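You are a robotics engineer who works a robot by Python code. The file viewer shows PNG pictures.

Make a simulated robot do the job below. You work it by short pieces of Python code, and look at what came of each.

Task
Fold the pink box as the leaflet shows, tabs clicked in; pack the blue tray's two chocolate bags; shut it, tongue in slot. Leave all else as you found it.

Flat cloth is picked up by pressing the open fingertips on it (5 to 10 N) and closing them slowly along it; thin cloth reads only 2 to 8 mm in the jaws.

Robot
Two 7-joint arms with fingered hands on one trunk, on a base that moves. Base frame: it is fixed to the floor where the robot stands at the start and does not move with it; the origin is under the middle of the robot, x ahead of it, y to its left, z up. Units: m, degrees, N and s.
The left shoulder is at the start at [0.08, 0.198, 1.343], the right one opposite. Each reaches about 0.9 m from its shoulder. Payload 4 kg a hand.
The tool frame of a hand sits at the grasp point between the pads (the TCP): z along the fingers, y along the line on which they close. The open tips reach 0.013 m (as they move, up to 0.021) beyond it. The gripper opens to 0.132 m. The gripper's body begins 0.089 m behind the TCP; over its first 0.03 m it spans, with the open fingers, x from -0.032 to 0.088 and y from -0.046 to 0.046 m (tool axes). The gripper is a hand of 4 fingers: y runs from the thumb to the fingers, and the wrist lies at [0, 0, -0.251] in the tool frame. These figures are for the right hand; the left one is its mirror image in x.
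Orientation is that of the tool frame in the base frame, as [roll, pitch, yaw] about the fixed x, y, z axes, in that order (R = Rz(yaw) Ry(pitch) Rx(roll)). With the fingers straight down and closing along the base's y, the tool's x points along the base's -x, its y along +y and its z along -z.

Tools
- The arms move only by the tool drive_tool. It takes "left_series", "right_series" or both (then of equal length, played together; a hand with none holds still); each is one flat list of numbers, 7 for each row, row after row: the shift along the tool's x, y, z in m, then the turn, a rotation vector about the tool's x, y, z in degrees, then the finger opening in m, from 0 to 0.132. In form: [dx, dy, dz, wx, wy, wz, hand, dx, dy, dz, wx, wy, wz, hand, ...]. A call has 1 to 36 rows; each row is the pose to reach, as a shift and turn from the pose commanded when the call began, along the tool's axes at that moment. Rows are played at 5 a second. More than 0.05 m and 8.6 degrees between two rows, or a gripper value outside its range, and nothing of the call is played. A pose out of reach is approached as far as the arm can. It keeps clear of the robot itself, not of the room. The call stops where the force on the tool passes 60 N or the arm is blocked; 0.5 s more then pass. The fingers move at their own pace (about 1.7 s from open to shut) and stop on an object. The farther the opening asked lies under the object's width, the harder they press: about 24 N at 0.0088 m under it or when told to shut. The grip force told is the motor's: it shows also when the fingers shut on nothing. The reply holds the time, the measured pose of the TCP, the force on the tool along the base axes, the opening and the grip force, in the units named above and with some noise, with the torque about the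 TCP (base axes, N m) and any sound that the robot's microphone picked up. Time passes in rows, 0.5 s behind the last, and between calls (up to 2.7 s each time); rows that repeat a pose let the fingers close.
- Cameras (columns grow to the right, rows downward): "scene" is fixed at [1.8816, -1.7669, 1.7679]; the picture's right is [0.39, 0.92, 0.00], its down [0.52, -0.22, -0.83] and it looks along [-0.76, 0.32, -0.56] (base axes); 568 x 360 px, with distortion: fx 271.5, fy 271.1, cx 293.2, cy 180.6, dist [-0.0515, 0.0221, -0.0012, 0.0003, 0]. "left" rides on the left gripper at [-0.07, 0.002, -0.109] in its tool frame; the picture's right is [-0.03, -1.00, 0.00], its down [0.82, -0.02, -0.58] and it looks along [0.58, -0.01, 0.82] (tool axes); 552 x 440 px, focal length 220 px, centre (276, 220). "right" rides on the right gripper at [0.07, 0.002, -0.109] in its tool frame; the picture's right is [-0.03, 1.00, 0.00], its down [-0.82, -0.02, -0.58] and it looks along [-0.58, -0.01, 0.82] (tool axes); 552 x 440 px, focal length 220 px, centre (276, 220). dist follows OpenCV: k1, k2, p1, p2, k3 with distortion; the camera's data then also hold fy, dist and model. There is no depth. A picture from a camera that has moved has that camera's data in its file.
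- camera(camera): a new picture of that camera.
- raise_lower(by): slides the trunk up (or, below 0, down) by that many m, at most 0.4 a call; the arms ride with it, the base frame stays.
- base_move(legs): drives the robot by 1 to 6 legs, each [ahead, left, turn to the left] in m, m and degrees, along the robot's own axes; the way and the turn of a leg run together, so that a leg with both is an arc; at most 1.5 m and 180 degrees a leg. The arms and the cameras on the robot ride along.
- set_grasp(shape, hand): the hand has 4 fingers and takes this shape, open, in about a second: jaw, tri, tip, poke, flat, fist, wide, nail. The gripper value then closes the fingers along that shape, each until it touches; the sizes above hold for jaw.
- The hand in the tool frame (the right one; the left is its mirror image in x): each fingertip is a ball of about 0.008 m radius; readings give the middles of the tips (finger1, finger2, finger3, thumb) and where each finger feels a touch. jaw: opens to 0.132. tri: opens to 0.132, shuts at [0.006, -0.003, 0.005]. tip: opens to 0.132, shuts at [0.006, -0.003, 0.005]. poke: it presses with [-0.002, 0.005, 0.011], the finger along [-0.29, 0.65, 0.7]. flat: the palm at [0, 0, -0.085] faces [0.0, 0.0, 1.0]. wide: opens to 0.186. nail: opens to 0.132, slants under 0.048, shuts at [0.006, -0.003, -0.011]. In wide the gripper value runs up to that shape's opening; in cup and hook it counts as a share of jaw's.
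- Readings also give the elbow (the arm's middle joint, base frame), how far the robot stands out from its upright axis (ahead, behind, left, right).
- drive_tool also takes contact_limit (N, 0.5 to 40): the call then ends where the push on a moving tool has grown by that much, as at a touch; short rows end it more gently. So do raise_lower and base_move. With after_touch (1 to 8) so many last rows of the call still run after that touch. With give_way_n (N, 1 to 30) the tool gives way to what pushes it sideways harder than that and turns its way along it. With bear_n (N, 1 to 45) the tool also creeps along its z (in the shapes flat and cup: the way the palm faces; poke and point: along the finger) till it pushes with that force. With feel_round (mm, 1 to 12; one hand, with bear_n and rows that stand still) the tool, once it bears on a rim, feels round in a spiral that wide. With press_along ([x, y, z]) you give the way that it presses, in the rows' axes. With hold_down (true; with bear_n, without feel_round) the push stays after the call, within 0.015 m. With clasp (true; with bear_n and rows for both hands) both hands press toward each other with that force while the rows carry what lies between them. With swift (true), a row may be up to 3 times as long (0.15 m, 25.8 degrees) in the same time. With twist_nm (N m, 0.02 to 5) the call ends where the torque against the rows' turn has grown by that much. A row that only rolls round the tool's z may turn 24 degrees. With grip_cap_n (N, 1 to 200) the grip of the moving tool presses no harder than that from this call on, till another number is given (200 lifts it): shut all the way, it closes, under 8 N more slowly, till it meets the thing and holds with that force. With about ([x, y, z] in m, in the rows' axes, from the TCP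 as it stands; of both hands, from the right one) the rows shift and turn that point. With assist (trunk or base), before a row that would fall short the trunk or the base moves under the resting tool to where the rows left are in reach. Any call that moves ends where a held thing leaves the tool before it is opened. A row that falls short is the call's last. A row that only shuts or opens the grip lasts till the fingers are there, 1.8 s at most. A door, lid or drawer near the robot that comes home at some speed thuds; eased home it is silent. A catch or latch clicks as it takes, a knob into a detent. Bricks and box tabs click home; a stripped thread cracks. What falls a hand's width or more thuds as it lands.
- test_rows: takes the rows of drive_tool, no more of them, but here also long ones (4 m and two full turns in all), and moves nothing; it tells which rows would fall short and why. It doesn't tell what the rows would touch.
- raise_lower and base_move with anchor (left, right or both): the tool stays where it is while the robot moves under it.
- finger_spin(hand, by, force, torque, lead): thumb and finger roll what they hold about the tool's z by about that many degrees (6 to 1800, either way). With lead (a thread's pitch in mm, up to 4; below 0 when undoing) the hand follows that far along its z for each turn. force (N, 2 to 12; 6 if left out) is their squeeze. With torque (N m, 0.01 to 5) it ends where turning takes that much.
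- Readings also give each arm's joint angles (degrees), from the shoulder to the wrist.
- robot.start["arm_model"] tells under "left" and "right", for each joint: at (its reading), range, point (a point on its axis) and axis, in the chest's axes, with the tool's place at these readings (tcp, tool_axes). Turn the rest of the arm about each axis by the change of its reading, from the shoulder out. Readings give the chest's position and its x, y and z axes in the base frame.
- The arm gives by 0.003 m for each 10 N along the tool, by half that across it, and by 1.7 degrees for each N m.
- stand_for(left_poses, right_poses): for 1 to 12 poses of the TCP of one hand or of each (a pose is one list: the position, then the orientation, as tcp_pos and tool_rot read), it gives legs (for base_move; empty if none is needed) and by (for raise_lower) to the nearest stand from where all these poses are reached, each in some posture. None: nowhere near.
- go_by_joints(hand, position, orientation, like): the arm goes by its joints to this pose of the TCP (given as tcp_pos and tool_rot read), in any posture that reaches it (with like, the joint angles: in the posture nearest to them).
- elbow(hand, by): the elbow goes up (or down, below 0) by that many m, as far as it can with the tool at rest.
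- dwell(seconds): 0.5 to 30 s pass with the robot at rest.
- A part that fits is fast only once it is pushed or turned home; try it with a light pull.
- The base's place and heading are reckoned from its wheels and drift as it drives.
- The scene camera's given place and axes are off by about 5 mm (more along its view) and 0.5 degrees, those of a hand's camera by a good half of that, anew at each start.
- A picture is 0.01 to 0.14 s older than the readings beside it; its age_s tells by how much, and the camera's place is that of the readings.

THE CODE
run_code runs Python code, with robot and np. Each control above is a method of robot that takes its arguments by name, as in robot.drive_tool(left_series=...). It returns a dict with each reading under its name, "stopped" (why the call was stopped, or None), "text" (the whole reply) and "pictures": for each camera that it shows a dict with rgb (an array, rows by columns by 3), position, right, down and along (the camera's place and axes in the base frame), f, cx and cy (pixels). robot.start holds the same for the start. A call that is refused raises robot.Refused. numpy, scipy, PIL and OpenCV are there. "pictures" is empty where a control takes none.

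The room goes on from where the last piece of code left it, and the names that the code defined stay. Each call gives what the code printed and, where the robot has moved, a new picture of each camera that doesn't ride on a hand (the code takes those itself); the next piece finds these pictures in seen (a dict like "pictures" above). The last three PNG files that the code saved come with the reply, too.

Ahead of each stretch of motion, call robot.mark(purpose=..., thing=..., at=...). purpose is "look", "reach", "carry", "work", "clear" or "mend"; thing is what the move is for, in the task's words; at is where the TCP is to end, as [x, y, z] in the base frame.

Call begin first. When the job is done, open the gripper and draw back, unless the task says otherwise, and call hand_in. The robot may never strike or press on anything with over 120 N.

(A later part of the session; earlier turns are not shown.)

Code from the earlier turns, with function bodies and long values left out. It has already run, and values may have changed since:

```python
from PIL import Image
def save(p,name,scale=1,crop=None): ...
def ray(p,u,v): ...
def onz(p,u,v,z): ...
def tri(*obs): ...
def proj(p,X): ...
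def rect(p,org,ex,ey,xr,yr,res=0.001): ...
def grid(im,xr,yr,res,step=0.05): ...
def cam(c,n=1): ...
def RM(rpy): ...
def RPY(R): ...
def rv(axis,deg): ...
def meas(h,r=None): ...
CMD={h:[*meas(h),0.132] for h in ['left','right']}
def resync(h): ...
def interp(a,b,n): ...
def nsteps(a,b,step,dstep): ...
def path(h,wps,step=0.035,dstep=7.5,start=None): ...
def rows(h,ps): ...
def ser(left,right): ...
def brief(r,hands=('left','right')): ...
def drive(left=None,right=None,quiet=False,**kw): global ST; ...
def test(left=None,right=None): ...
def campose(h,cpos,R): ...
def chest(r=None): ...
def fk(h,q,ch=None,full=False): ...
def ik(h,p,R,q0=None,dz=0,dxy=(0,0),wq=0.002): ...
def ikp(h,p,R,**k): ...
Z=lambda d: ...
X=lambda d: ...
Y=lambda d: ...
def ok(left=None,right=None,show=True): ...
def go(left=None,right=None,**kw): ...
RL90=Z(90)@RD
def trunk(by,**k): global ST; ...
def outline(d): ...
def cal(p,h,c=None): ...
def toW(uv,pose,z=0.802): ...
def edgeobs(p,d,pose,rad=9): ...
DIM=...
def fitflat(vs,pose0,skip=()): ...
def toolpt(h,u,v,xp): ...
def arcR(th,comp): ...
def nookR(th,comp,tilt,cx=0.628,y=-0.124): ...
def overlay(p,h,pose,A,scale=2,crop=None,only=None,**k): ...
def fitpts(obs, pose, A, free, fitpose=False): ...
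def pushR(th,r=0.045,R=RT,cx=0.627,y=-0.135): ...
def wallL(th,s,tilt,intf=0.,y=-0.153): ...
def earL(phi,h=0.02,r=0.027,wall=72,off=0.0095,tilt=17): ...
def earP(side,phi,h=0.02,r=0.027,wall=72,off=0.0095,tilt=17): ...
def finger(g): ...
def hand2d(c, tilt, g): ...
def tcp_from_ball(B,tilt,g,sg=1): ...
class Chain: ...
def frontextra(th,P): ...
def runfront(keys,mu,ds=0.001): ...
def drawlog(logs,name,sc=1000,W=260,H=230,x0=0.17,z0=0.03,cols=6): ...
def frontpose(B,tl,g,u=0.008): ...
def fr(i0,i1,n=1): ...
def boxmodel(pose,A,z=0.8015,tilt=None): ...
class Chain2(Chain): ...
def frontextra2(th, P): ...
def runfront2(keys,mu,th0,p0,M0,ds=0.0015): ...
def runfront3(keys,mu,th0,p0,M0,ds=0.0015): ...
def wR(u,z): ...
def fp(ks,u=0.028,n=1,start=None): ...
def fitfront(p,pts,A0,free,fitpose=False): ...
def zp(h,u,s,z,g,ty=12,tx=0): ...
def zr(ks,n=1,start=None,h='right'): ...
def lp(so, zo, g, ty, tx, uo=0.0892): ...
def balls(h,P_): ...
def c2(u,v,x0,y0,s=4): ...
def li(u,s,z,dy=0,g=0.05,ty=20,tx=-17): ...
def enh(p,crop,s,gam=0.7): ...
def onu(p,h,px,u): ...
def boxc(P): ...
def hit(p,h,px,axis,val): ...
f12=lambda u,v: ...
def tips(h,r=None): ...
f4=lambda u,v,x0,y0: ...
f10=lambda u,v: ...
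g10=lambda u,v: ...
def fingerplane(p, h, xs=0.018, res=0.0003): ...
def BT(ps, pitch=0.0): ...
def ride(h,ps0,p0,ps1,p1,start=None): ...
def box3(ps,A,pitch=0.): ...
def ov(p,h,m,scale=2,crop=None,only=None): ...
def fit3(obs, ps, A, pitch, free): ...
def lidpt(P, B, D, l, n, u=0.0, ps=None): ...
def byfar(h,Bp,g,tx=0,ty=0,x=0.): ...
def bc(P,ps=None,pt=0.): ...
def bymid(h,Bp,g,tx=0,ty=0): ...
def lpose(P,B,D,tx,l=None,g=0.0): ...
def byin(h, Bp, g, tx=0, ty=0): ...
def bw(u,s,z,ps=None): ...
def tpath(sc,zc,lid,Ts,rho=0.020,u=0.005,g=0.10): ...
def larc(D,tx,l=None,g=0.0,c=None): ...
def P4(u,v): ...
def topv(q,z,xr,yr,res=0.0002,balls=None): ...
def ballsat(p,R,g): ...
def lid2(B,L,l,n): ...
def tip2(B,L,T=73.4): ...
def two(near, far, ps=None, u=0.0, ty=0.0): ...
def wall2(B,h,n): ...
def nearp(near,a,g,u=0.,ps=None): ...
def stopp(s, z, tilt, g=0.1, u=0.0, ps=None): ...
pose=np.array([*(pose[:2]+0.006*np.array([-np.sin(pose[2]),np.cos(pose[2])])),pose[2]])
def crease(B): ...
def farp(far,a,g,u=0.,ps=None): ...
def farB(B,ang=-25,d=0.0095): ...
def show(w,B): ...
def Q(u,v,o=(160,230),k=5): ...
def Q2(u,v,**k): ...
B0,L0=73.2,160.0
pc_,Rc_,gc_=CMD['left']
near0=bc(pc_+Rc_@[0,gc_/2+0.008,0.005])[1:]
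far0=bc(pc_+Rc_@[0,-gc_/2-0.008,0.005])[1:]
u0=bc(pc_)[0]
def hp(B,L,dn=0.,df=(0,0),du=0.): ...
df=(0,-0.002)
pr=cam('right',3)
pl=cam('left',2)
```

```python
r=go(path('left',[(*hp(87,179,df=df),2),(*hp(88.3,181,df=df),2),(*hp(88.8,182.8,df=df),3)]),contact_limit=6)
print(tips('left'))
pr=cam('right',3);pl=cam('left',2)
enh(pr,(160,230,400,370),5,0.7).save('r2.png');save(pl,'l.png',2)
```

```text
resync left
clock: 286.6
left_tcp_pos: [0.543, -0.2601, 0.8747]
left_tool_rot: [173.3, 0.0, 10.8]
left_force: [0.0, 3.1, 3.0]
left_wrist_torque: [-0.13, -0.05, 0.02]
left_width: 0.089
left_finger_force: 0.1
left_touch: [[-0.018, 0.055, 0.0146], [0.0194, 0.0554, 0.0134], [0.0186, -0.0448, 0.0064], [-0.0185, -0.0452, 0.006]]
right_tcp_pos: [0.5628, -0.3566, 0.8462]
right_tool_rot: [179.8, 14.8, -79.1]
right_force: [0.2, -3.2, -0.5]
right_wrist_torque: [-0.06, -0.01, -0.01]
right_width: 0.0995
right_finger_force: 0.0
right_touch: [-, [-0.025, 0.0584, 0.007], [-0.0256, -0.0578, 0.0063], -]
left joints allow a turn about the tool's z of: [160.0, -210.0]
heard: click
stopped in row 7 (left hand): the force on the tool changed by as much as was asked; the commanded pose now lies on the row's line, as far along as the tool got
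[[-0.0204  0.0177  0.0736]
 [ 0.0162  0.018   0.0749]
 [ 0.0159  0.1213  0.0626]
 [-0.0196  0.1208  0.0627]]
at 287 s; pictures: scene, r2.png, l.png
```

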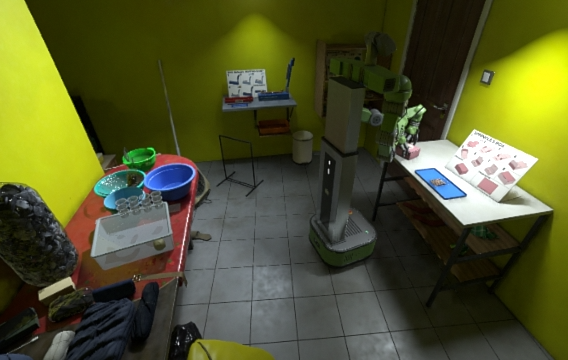

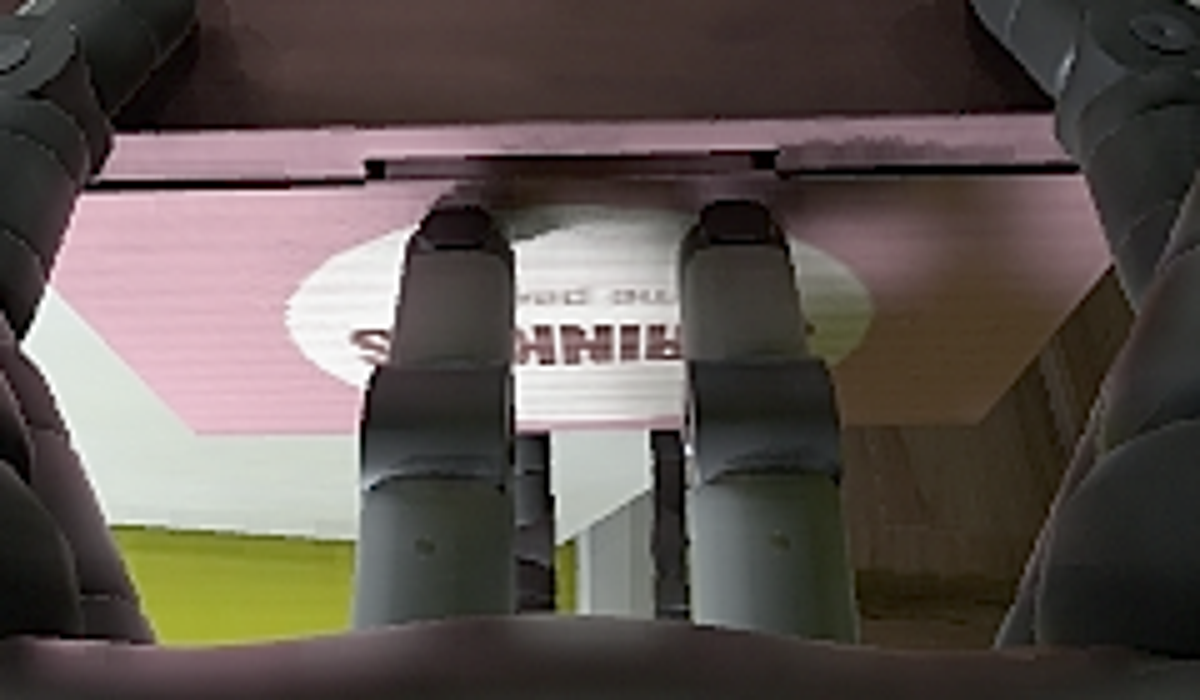

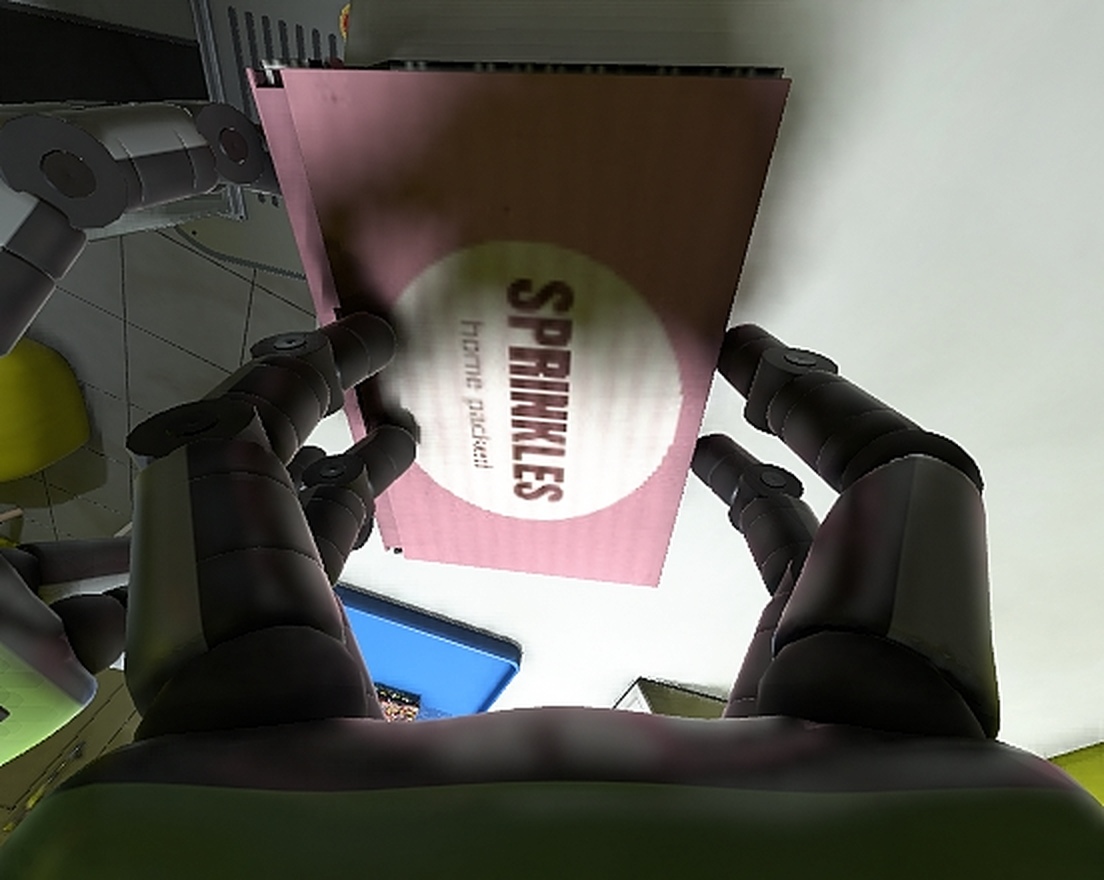

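```python
es=np.array([-np.sin(pose[2]),np.cos(pose[2]),0]);eu=np.array([np.cos(pose[2]),np.sin(pose[2]),0]);ez=np.array([0,0,1.])
p0=CMD['left'][0].copy()
robot.mark(purpose='clear',thing='lid of the pink box',at=[float(v) for v in p0+0.008*es+0.03*ez])
r=go(path('left',[(p0+0.004*es+0.001*ez,None,None,1),(p0+0.007*es+0.008*ez,None,None,2),(p0+0.008*es+0.03*ez,None,None,2)]))
print(tips('left'))
pr=cam('right',3);pl=cam('left',2);prC=pr
enh(pr,(160,230,400,370),5,0.7).save('r2.png');save(pl,'l.png',2)
```

```text
clock: 288.1
left_tcp_pos: [0.5421, -0.2533, 0.9025]
left_tool_rot: [174.0, 0.2, 10.9]
left_force: [-0.5, 0.0, -0.4]
left_wrist_torque: [-0.03, 0.01, 0.01]
left_width: 0.0884
left_finger_force: 0.0
right_tcp_pos: [0.5625, -0.3565, 0.8456]
right_tool_rot: [179.8, 15.0, -79.2]
right_force: [0.0, -0.7, 0.4]
right_wrist_torque: [0.03, 0.03, -0.02]
right_width: 0.0997
right_finger_force: 0.0
left joints allow a turn about the tool's z of: [160.0, -210.0]
[[-0.0199  0.0246  0.1009]
 [ 0.0167  0.0249  0.102 ]
 [ 0.0162  0.1283  0.0909]
 [-0.0194  0.1273  0.0911]]
at 288 s; pictures: scene, r2.png, l.png
```

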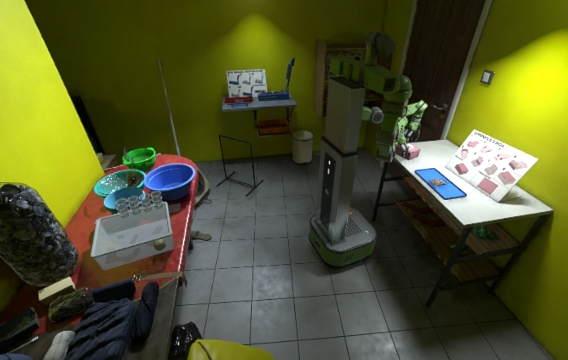

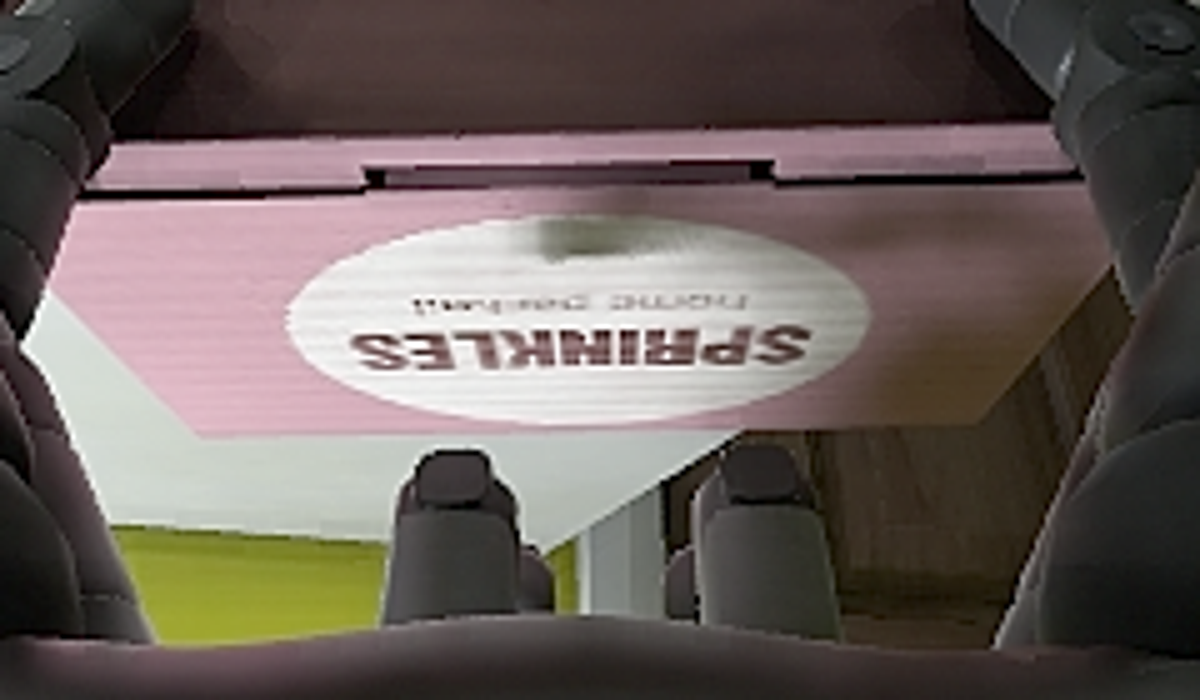

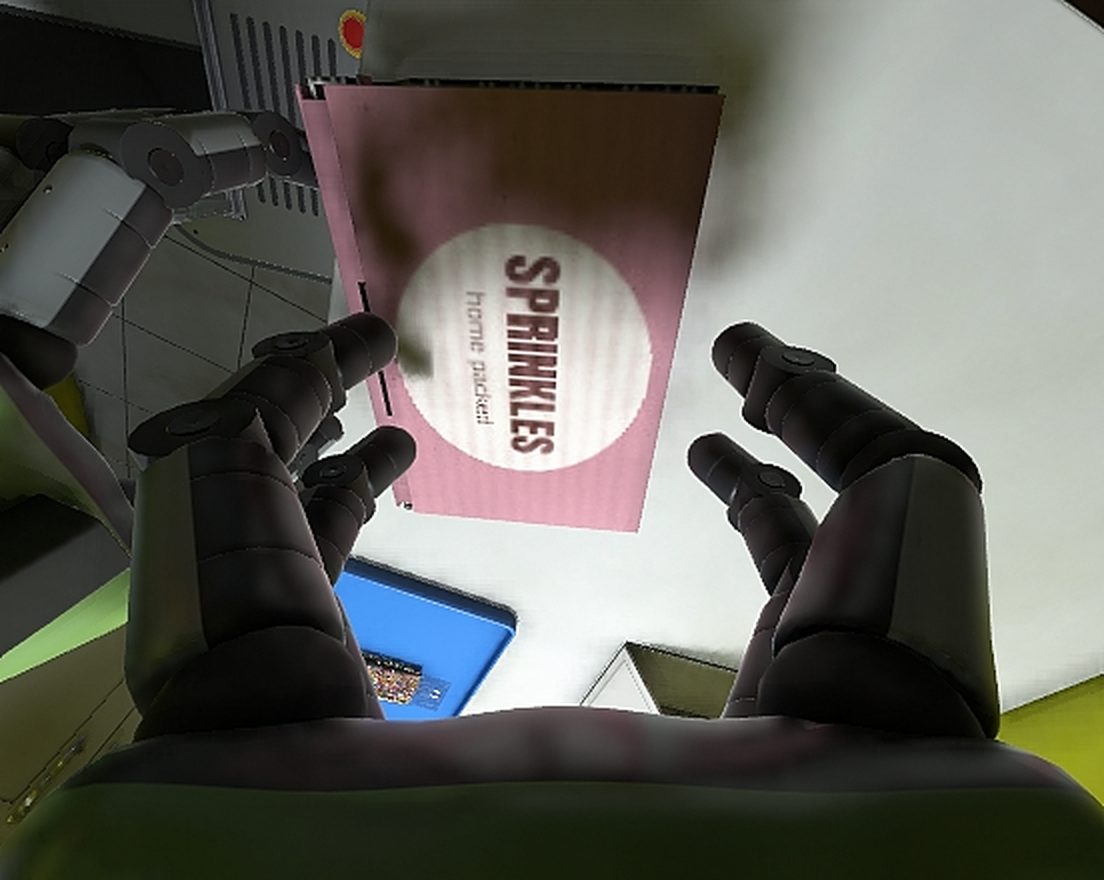

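```python
pl0=CMD['left'][0].copy();pr0=CMD['right'][0].copy()
pl_=path('left',[(pl0+[-0.02,0,0.035],None,0.095,2),(np.array([0.40,-0.27,0.975]),Z(5)@X(8)@RL90,0.11,6)])
pr_=path('right',[(pr0+0.035*es,None,None,8)])
robot.mark(purpose='work',thing='shut pink box, in from the table edge',at=[float(v) for v in pr_[-1][0]])
r=go(pl_,pr_)
pose=np.array([*(pose[:2]+0.035*es[:2]),pose[2]])
pr=cam('right',3);pl=cam('left',2)
save(pr,'r.png',2);save(pl,'l.png',2)
```

```text
clock: 290.3
left_tcp_pos: [0.3996, -0.2704, 0.9725]
left_tool_rot: [-171.2, 0.0, 5.2]
left_force: [-0.5, -0.1, 0.1]
left_wrist_torque: [-0.01, 0.01, -0.01]
left_width: 0.1097
left_finger_force: 0.0
right_tcp_pos: [0.5568, -0.3217, 0.8476]
right_tool_rot: [179.8, 15.0, -79.2]
right_force: [0.1, -1.3, 0.8]
right_wrist_torque: [0.03, 0.01, 0.02]
right_width: 0.0998
right_finger_force: 0.1
left joints allow a turn about the tool's z of: [120.0, -230.0]
right joints allow a turn about the tool's z of: [110.0, -250.0]
at 290 s; pictures: scene, r.png, l.png
```

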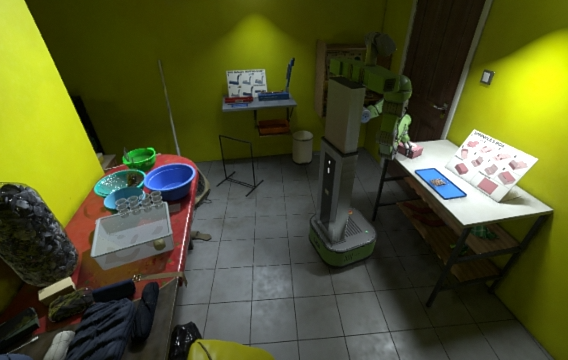

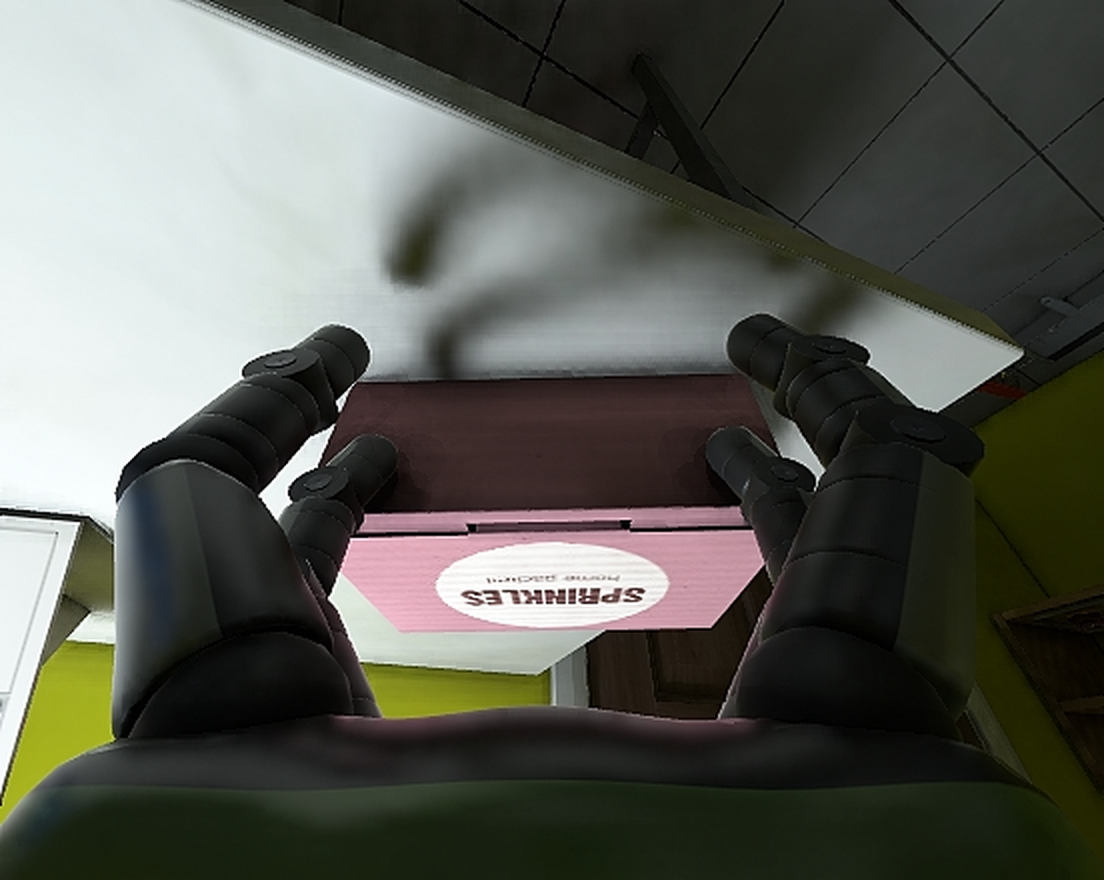

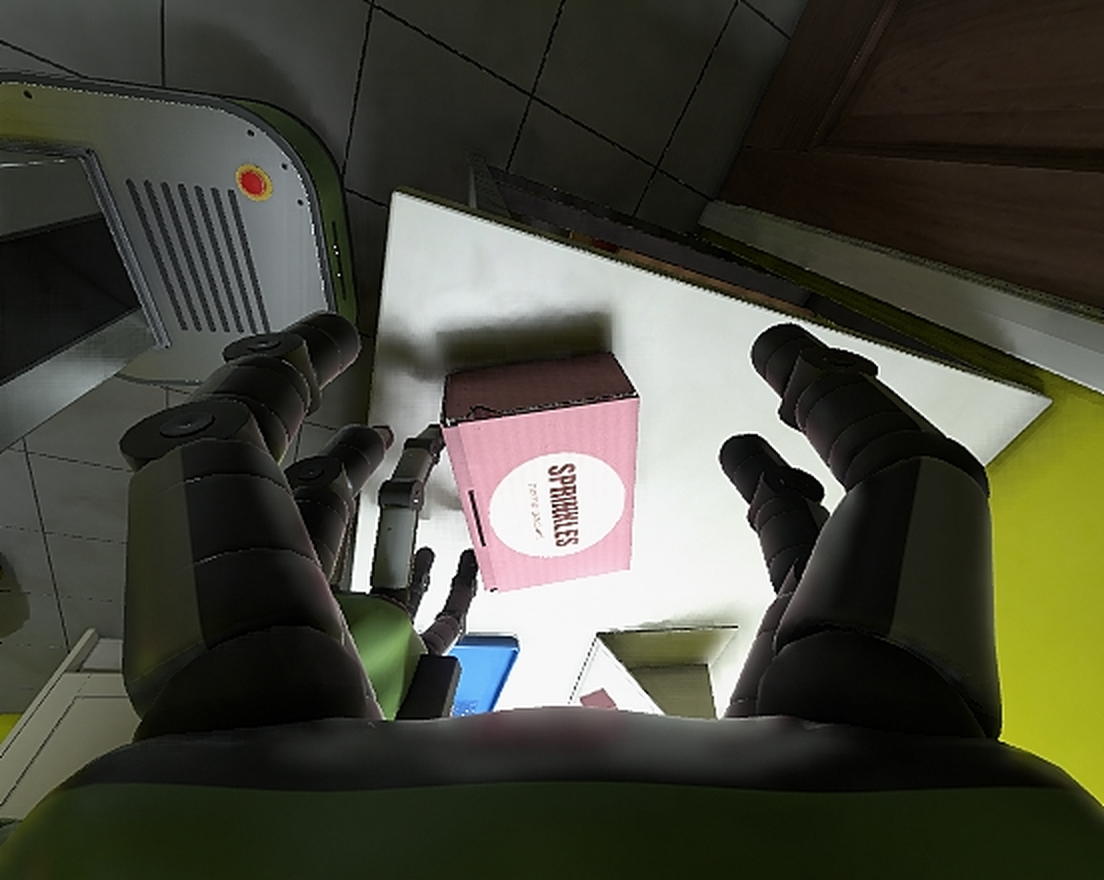

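```python
pr0=CMD['right'][0].copy()
pe=np.array([0.66,-0.39,0.955])
pr_=path('right',[(pr0-0.022*es+0.008*ez,None,None,2),(pr0-0.045*es+0.05*ez+0.02*eu,None,0.11,2),(pe,Z(12)@X(-3)@CMD['right'][1],0.11,4)])
robot.mark(purpose='clear',thing='shut pink box',at=[float(v) for v in pe])
r=go(None,pr_)
pr=cam('right',3);pl=cam('left',3)
save(pr,'r.png',2);enh(pl,(200,160,340,310),7,0.55).save('l.png');enh(cam('scene',4),(375,110,560,230),6,0.9).save('s.png')
```

```text
clock: 292.5
left_tcp_pos: [0.4015, -0.2718, 0.9745]
left_tool_rot: [-171.2, 0.1, 5.2]
left_force: [-0.9, -0.1, 0.0]
left_wrist_torque: [0.02, 0.01, 0.02]
left_width: 0.1097
left_finger_force: 0.1
right_tcp_pos: [0.6615, -0.3907, 0.9549]
right_tool_rot: [178.9, 12.0, -67.3]
right_force: [1.2, 0.8, -0.9]
right_wrist_torque: [0.03, 0.0, 0.01]
right_width: 0.1093
right_finger_force: 0.1
right joints allow a turn about the tool's z of: [160.0, -210.0]
at 292 s; pictures: scene, r.png, l.png, s.png
```

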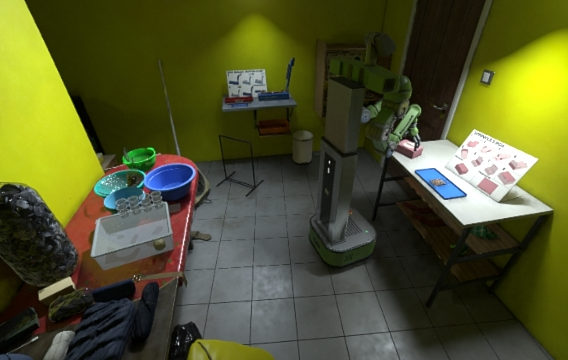

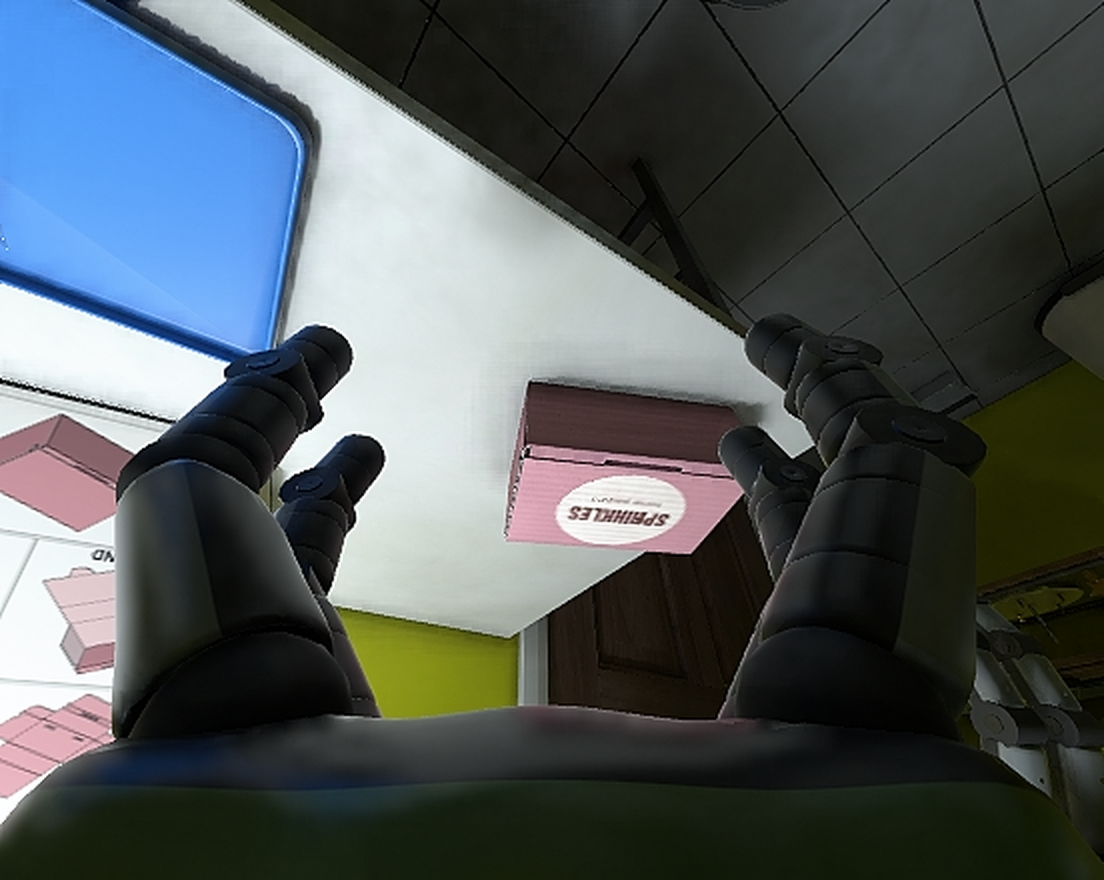

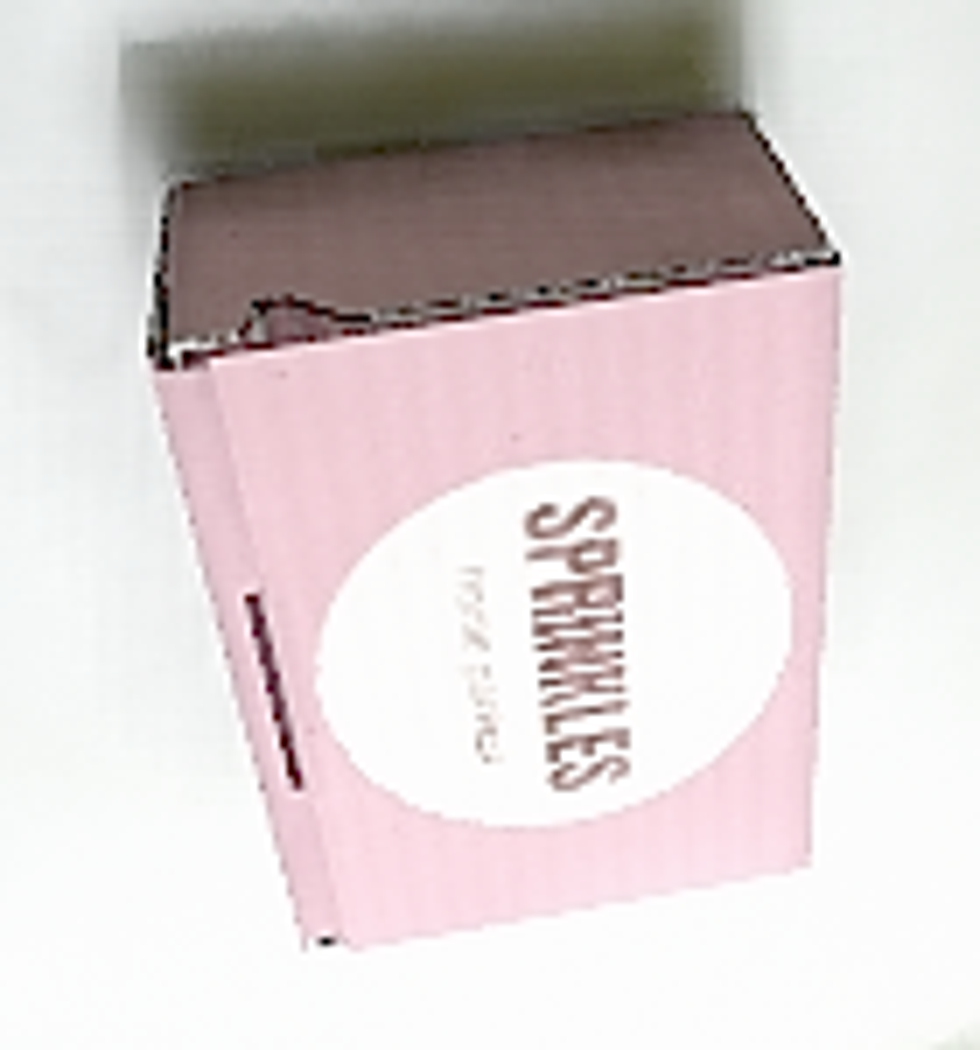

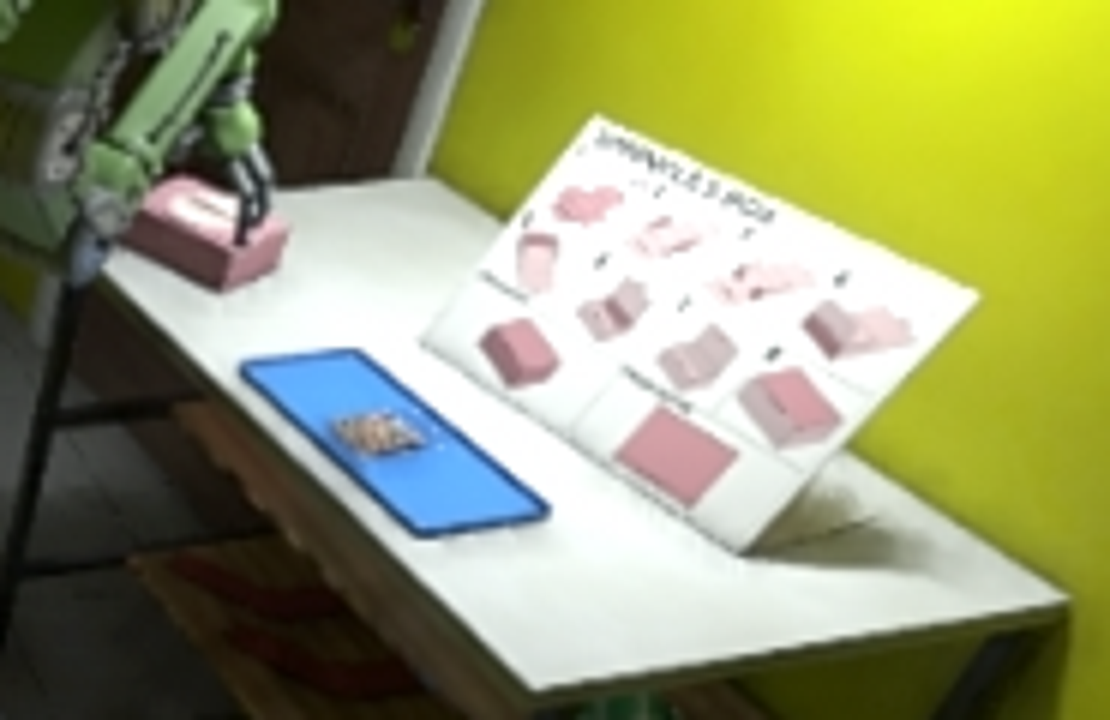

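```python
r=robot.dwell(seconds=3);print([l for l in r['text'].split('\n') if 'heard' in l])
s0=robot.start['pictures']['scene']['rgb'];s1=cam('scene',4)['rgb']
Image.fromarray(np.vstack([s0,s1])).resize((1136,1440),Image.LANCZOS).save('cmp.png')
pr2=cam('right',3)
a=enh(pr,(240,180,390,290),6,0.7);b=enh(pr2,(240,180,390,290),6,0.7)
Image.fromarray(np.vstack([np.array(a),np.array(b)])).save('r.png')
```

```text
[]
at 295 s; pictures: scene, cmp.png, r.png
```

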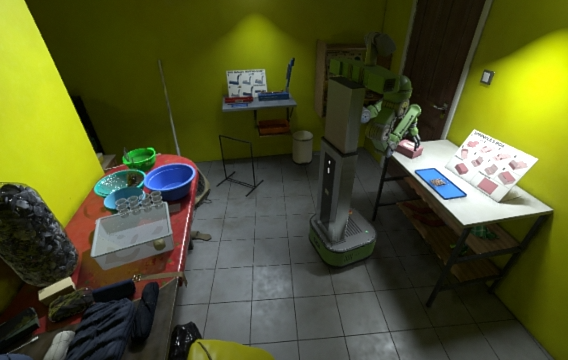

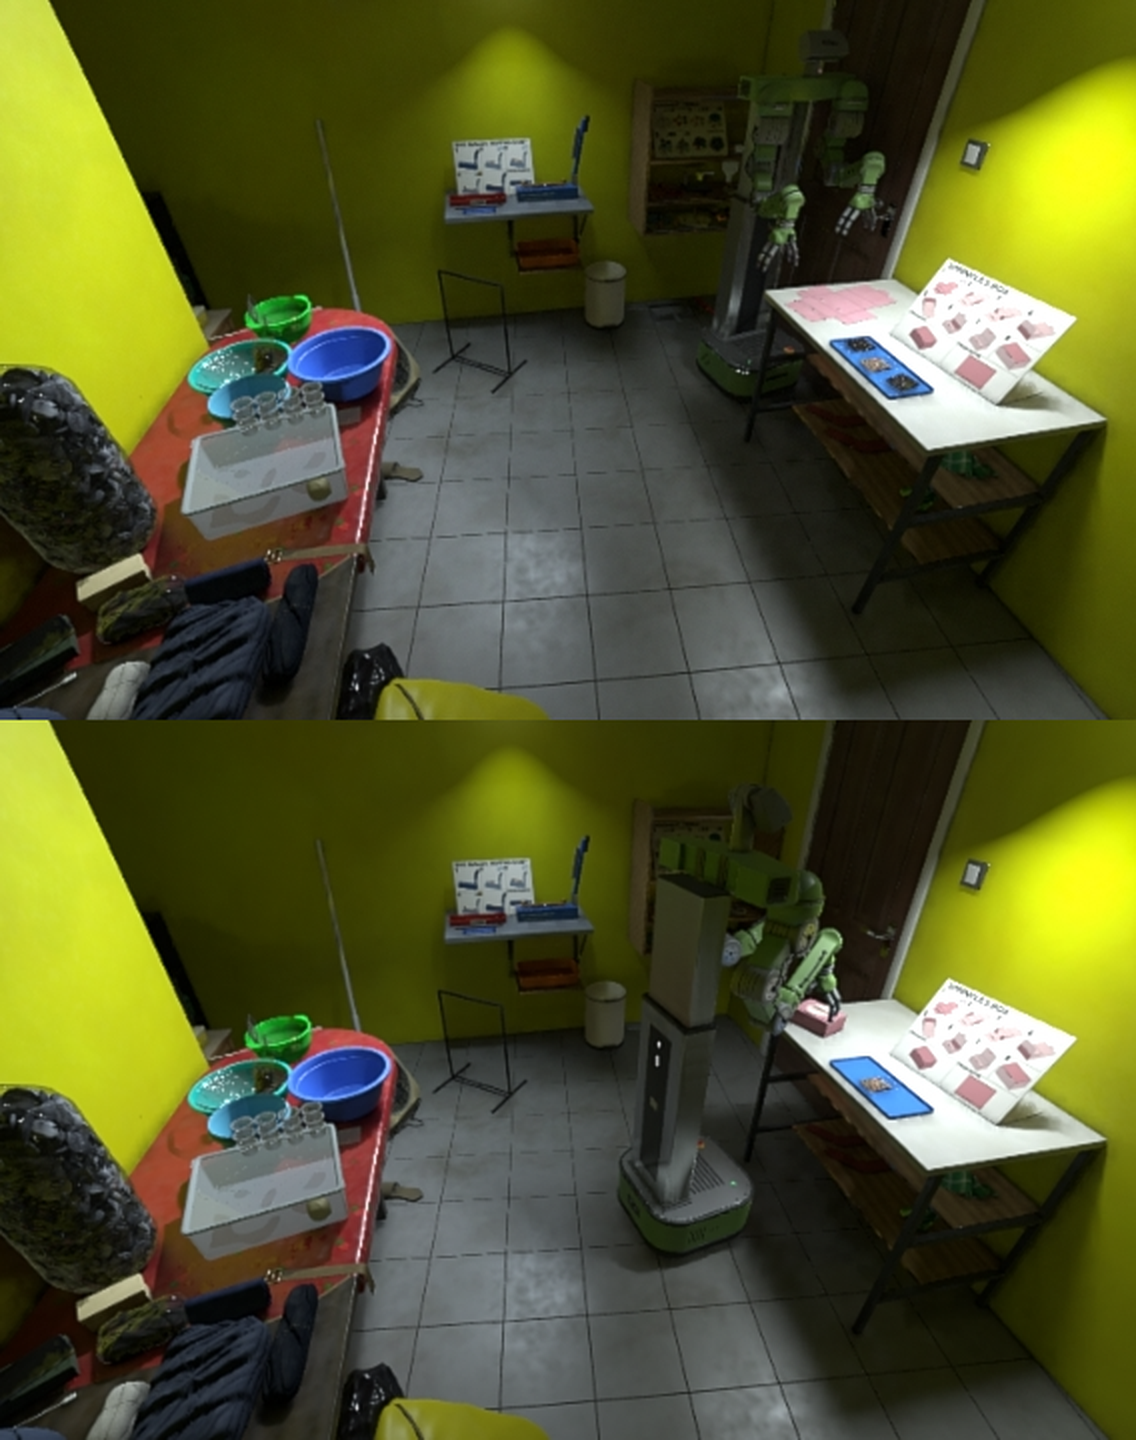

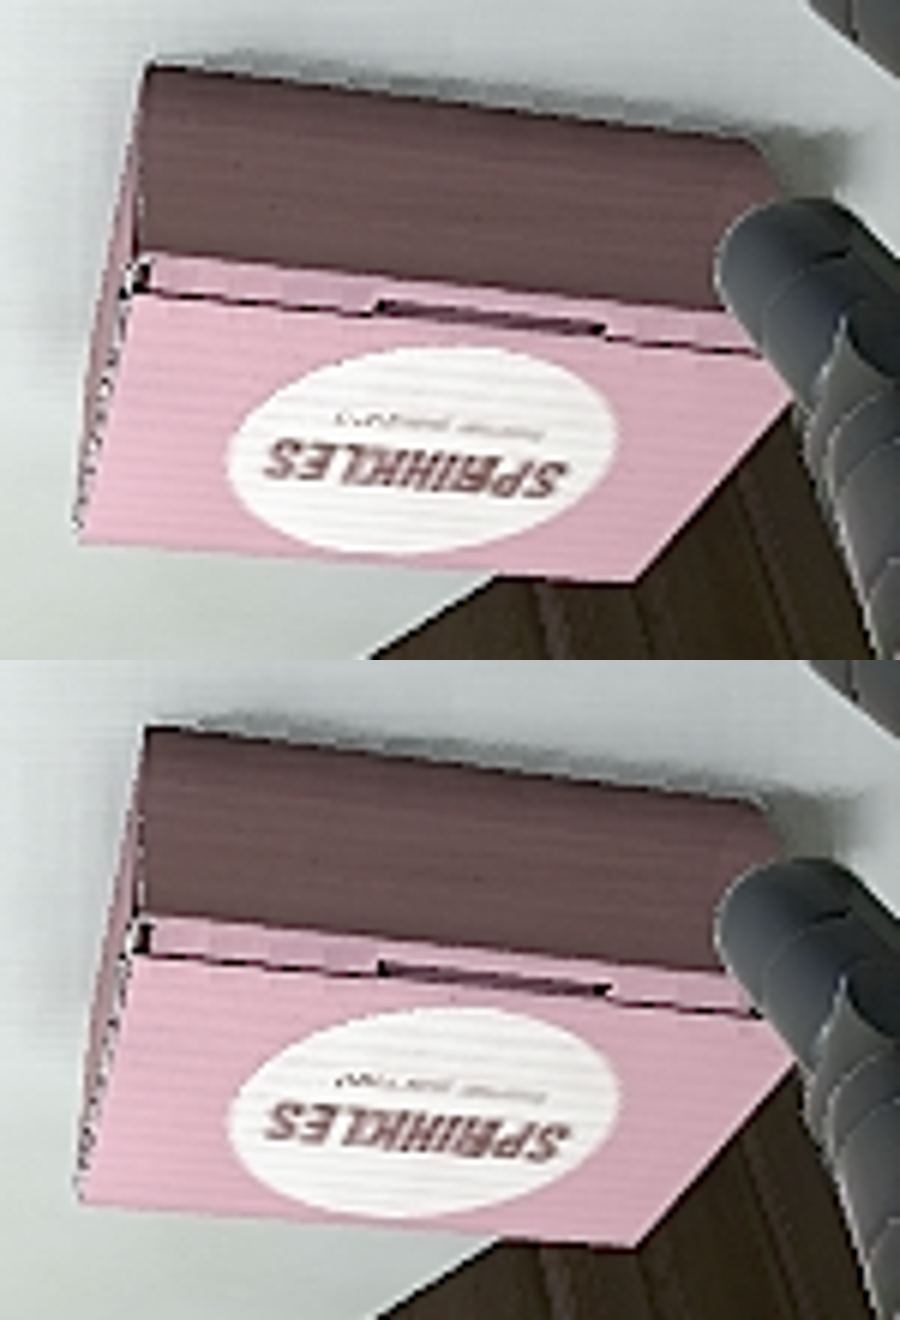

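Request:
hand_in()

```text
Handed in.
```

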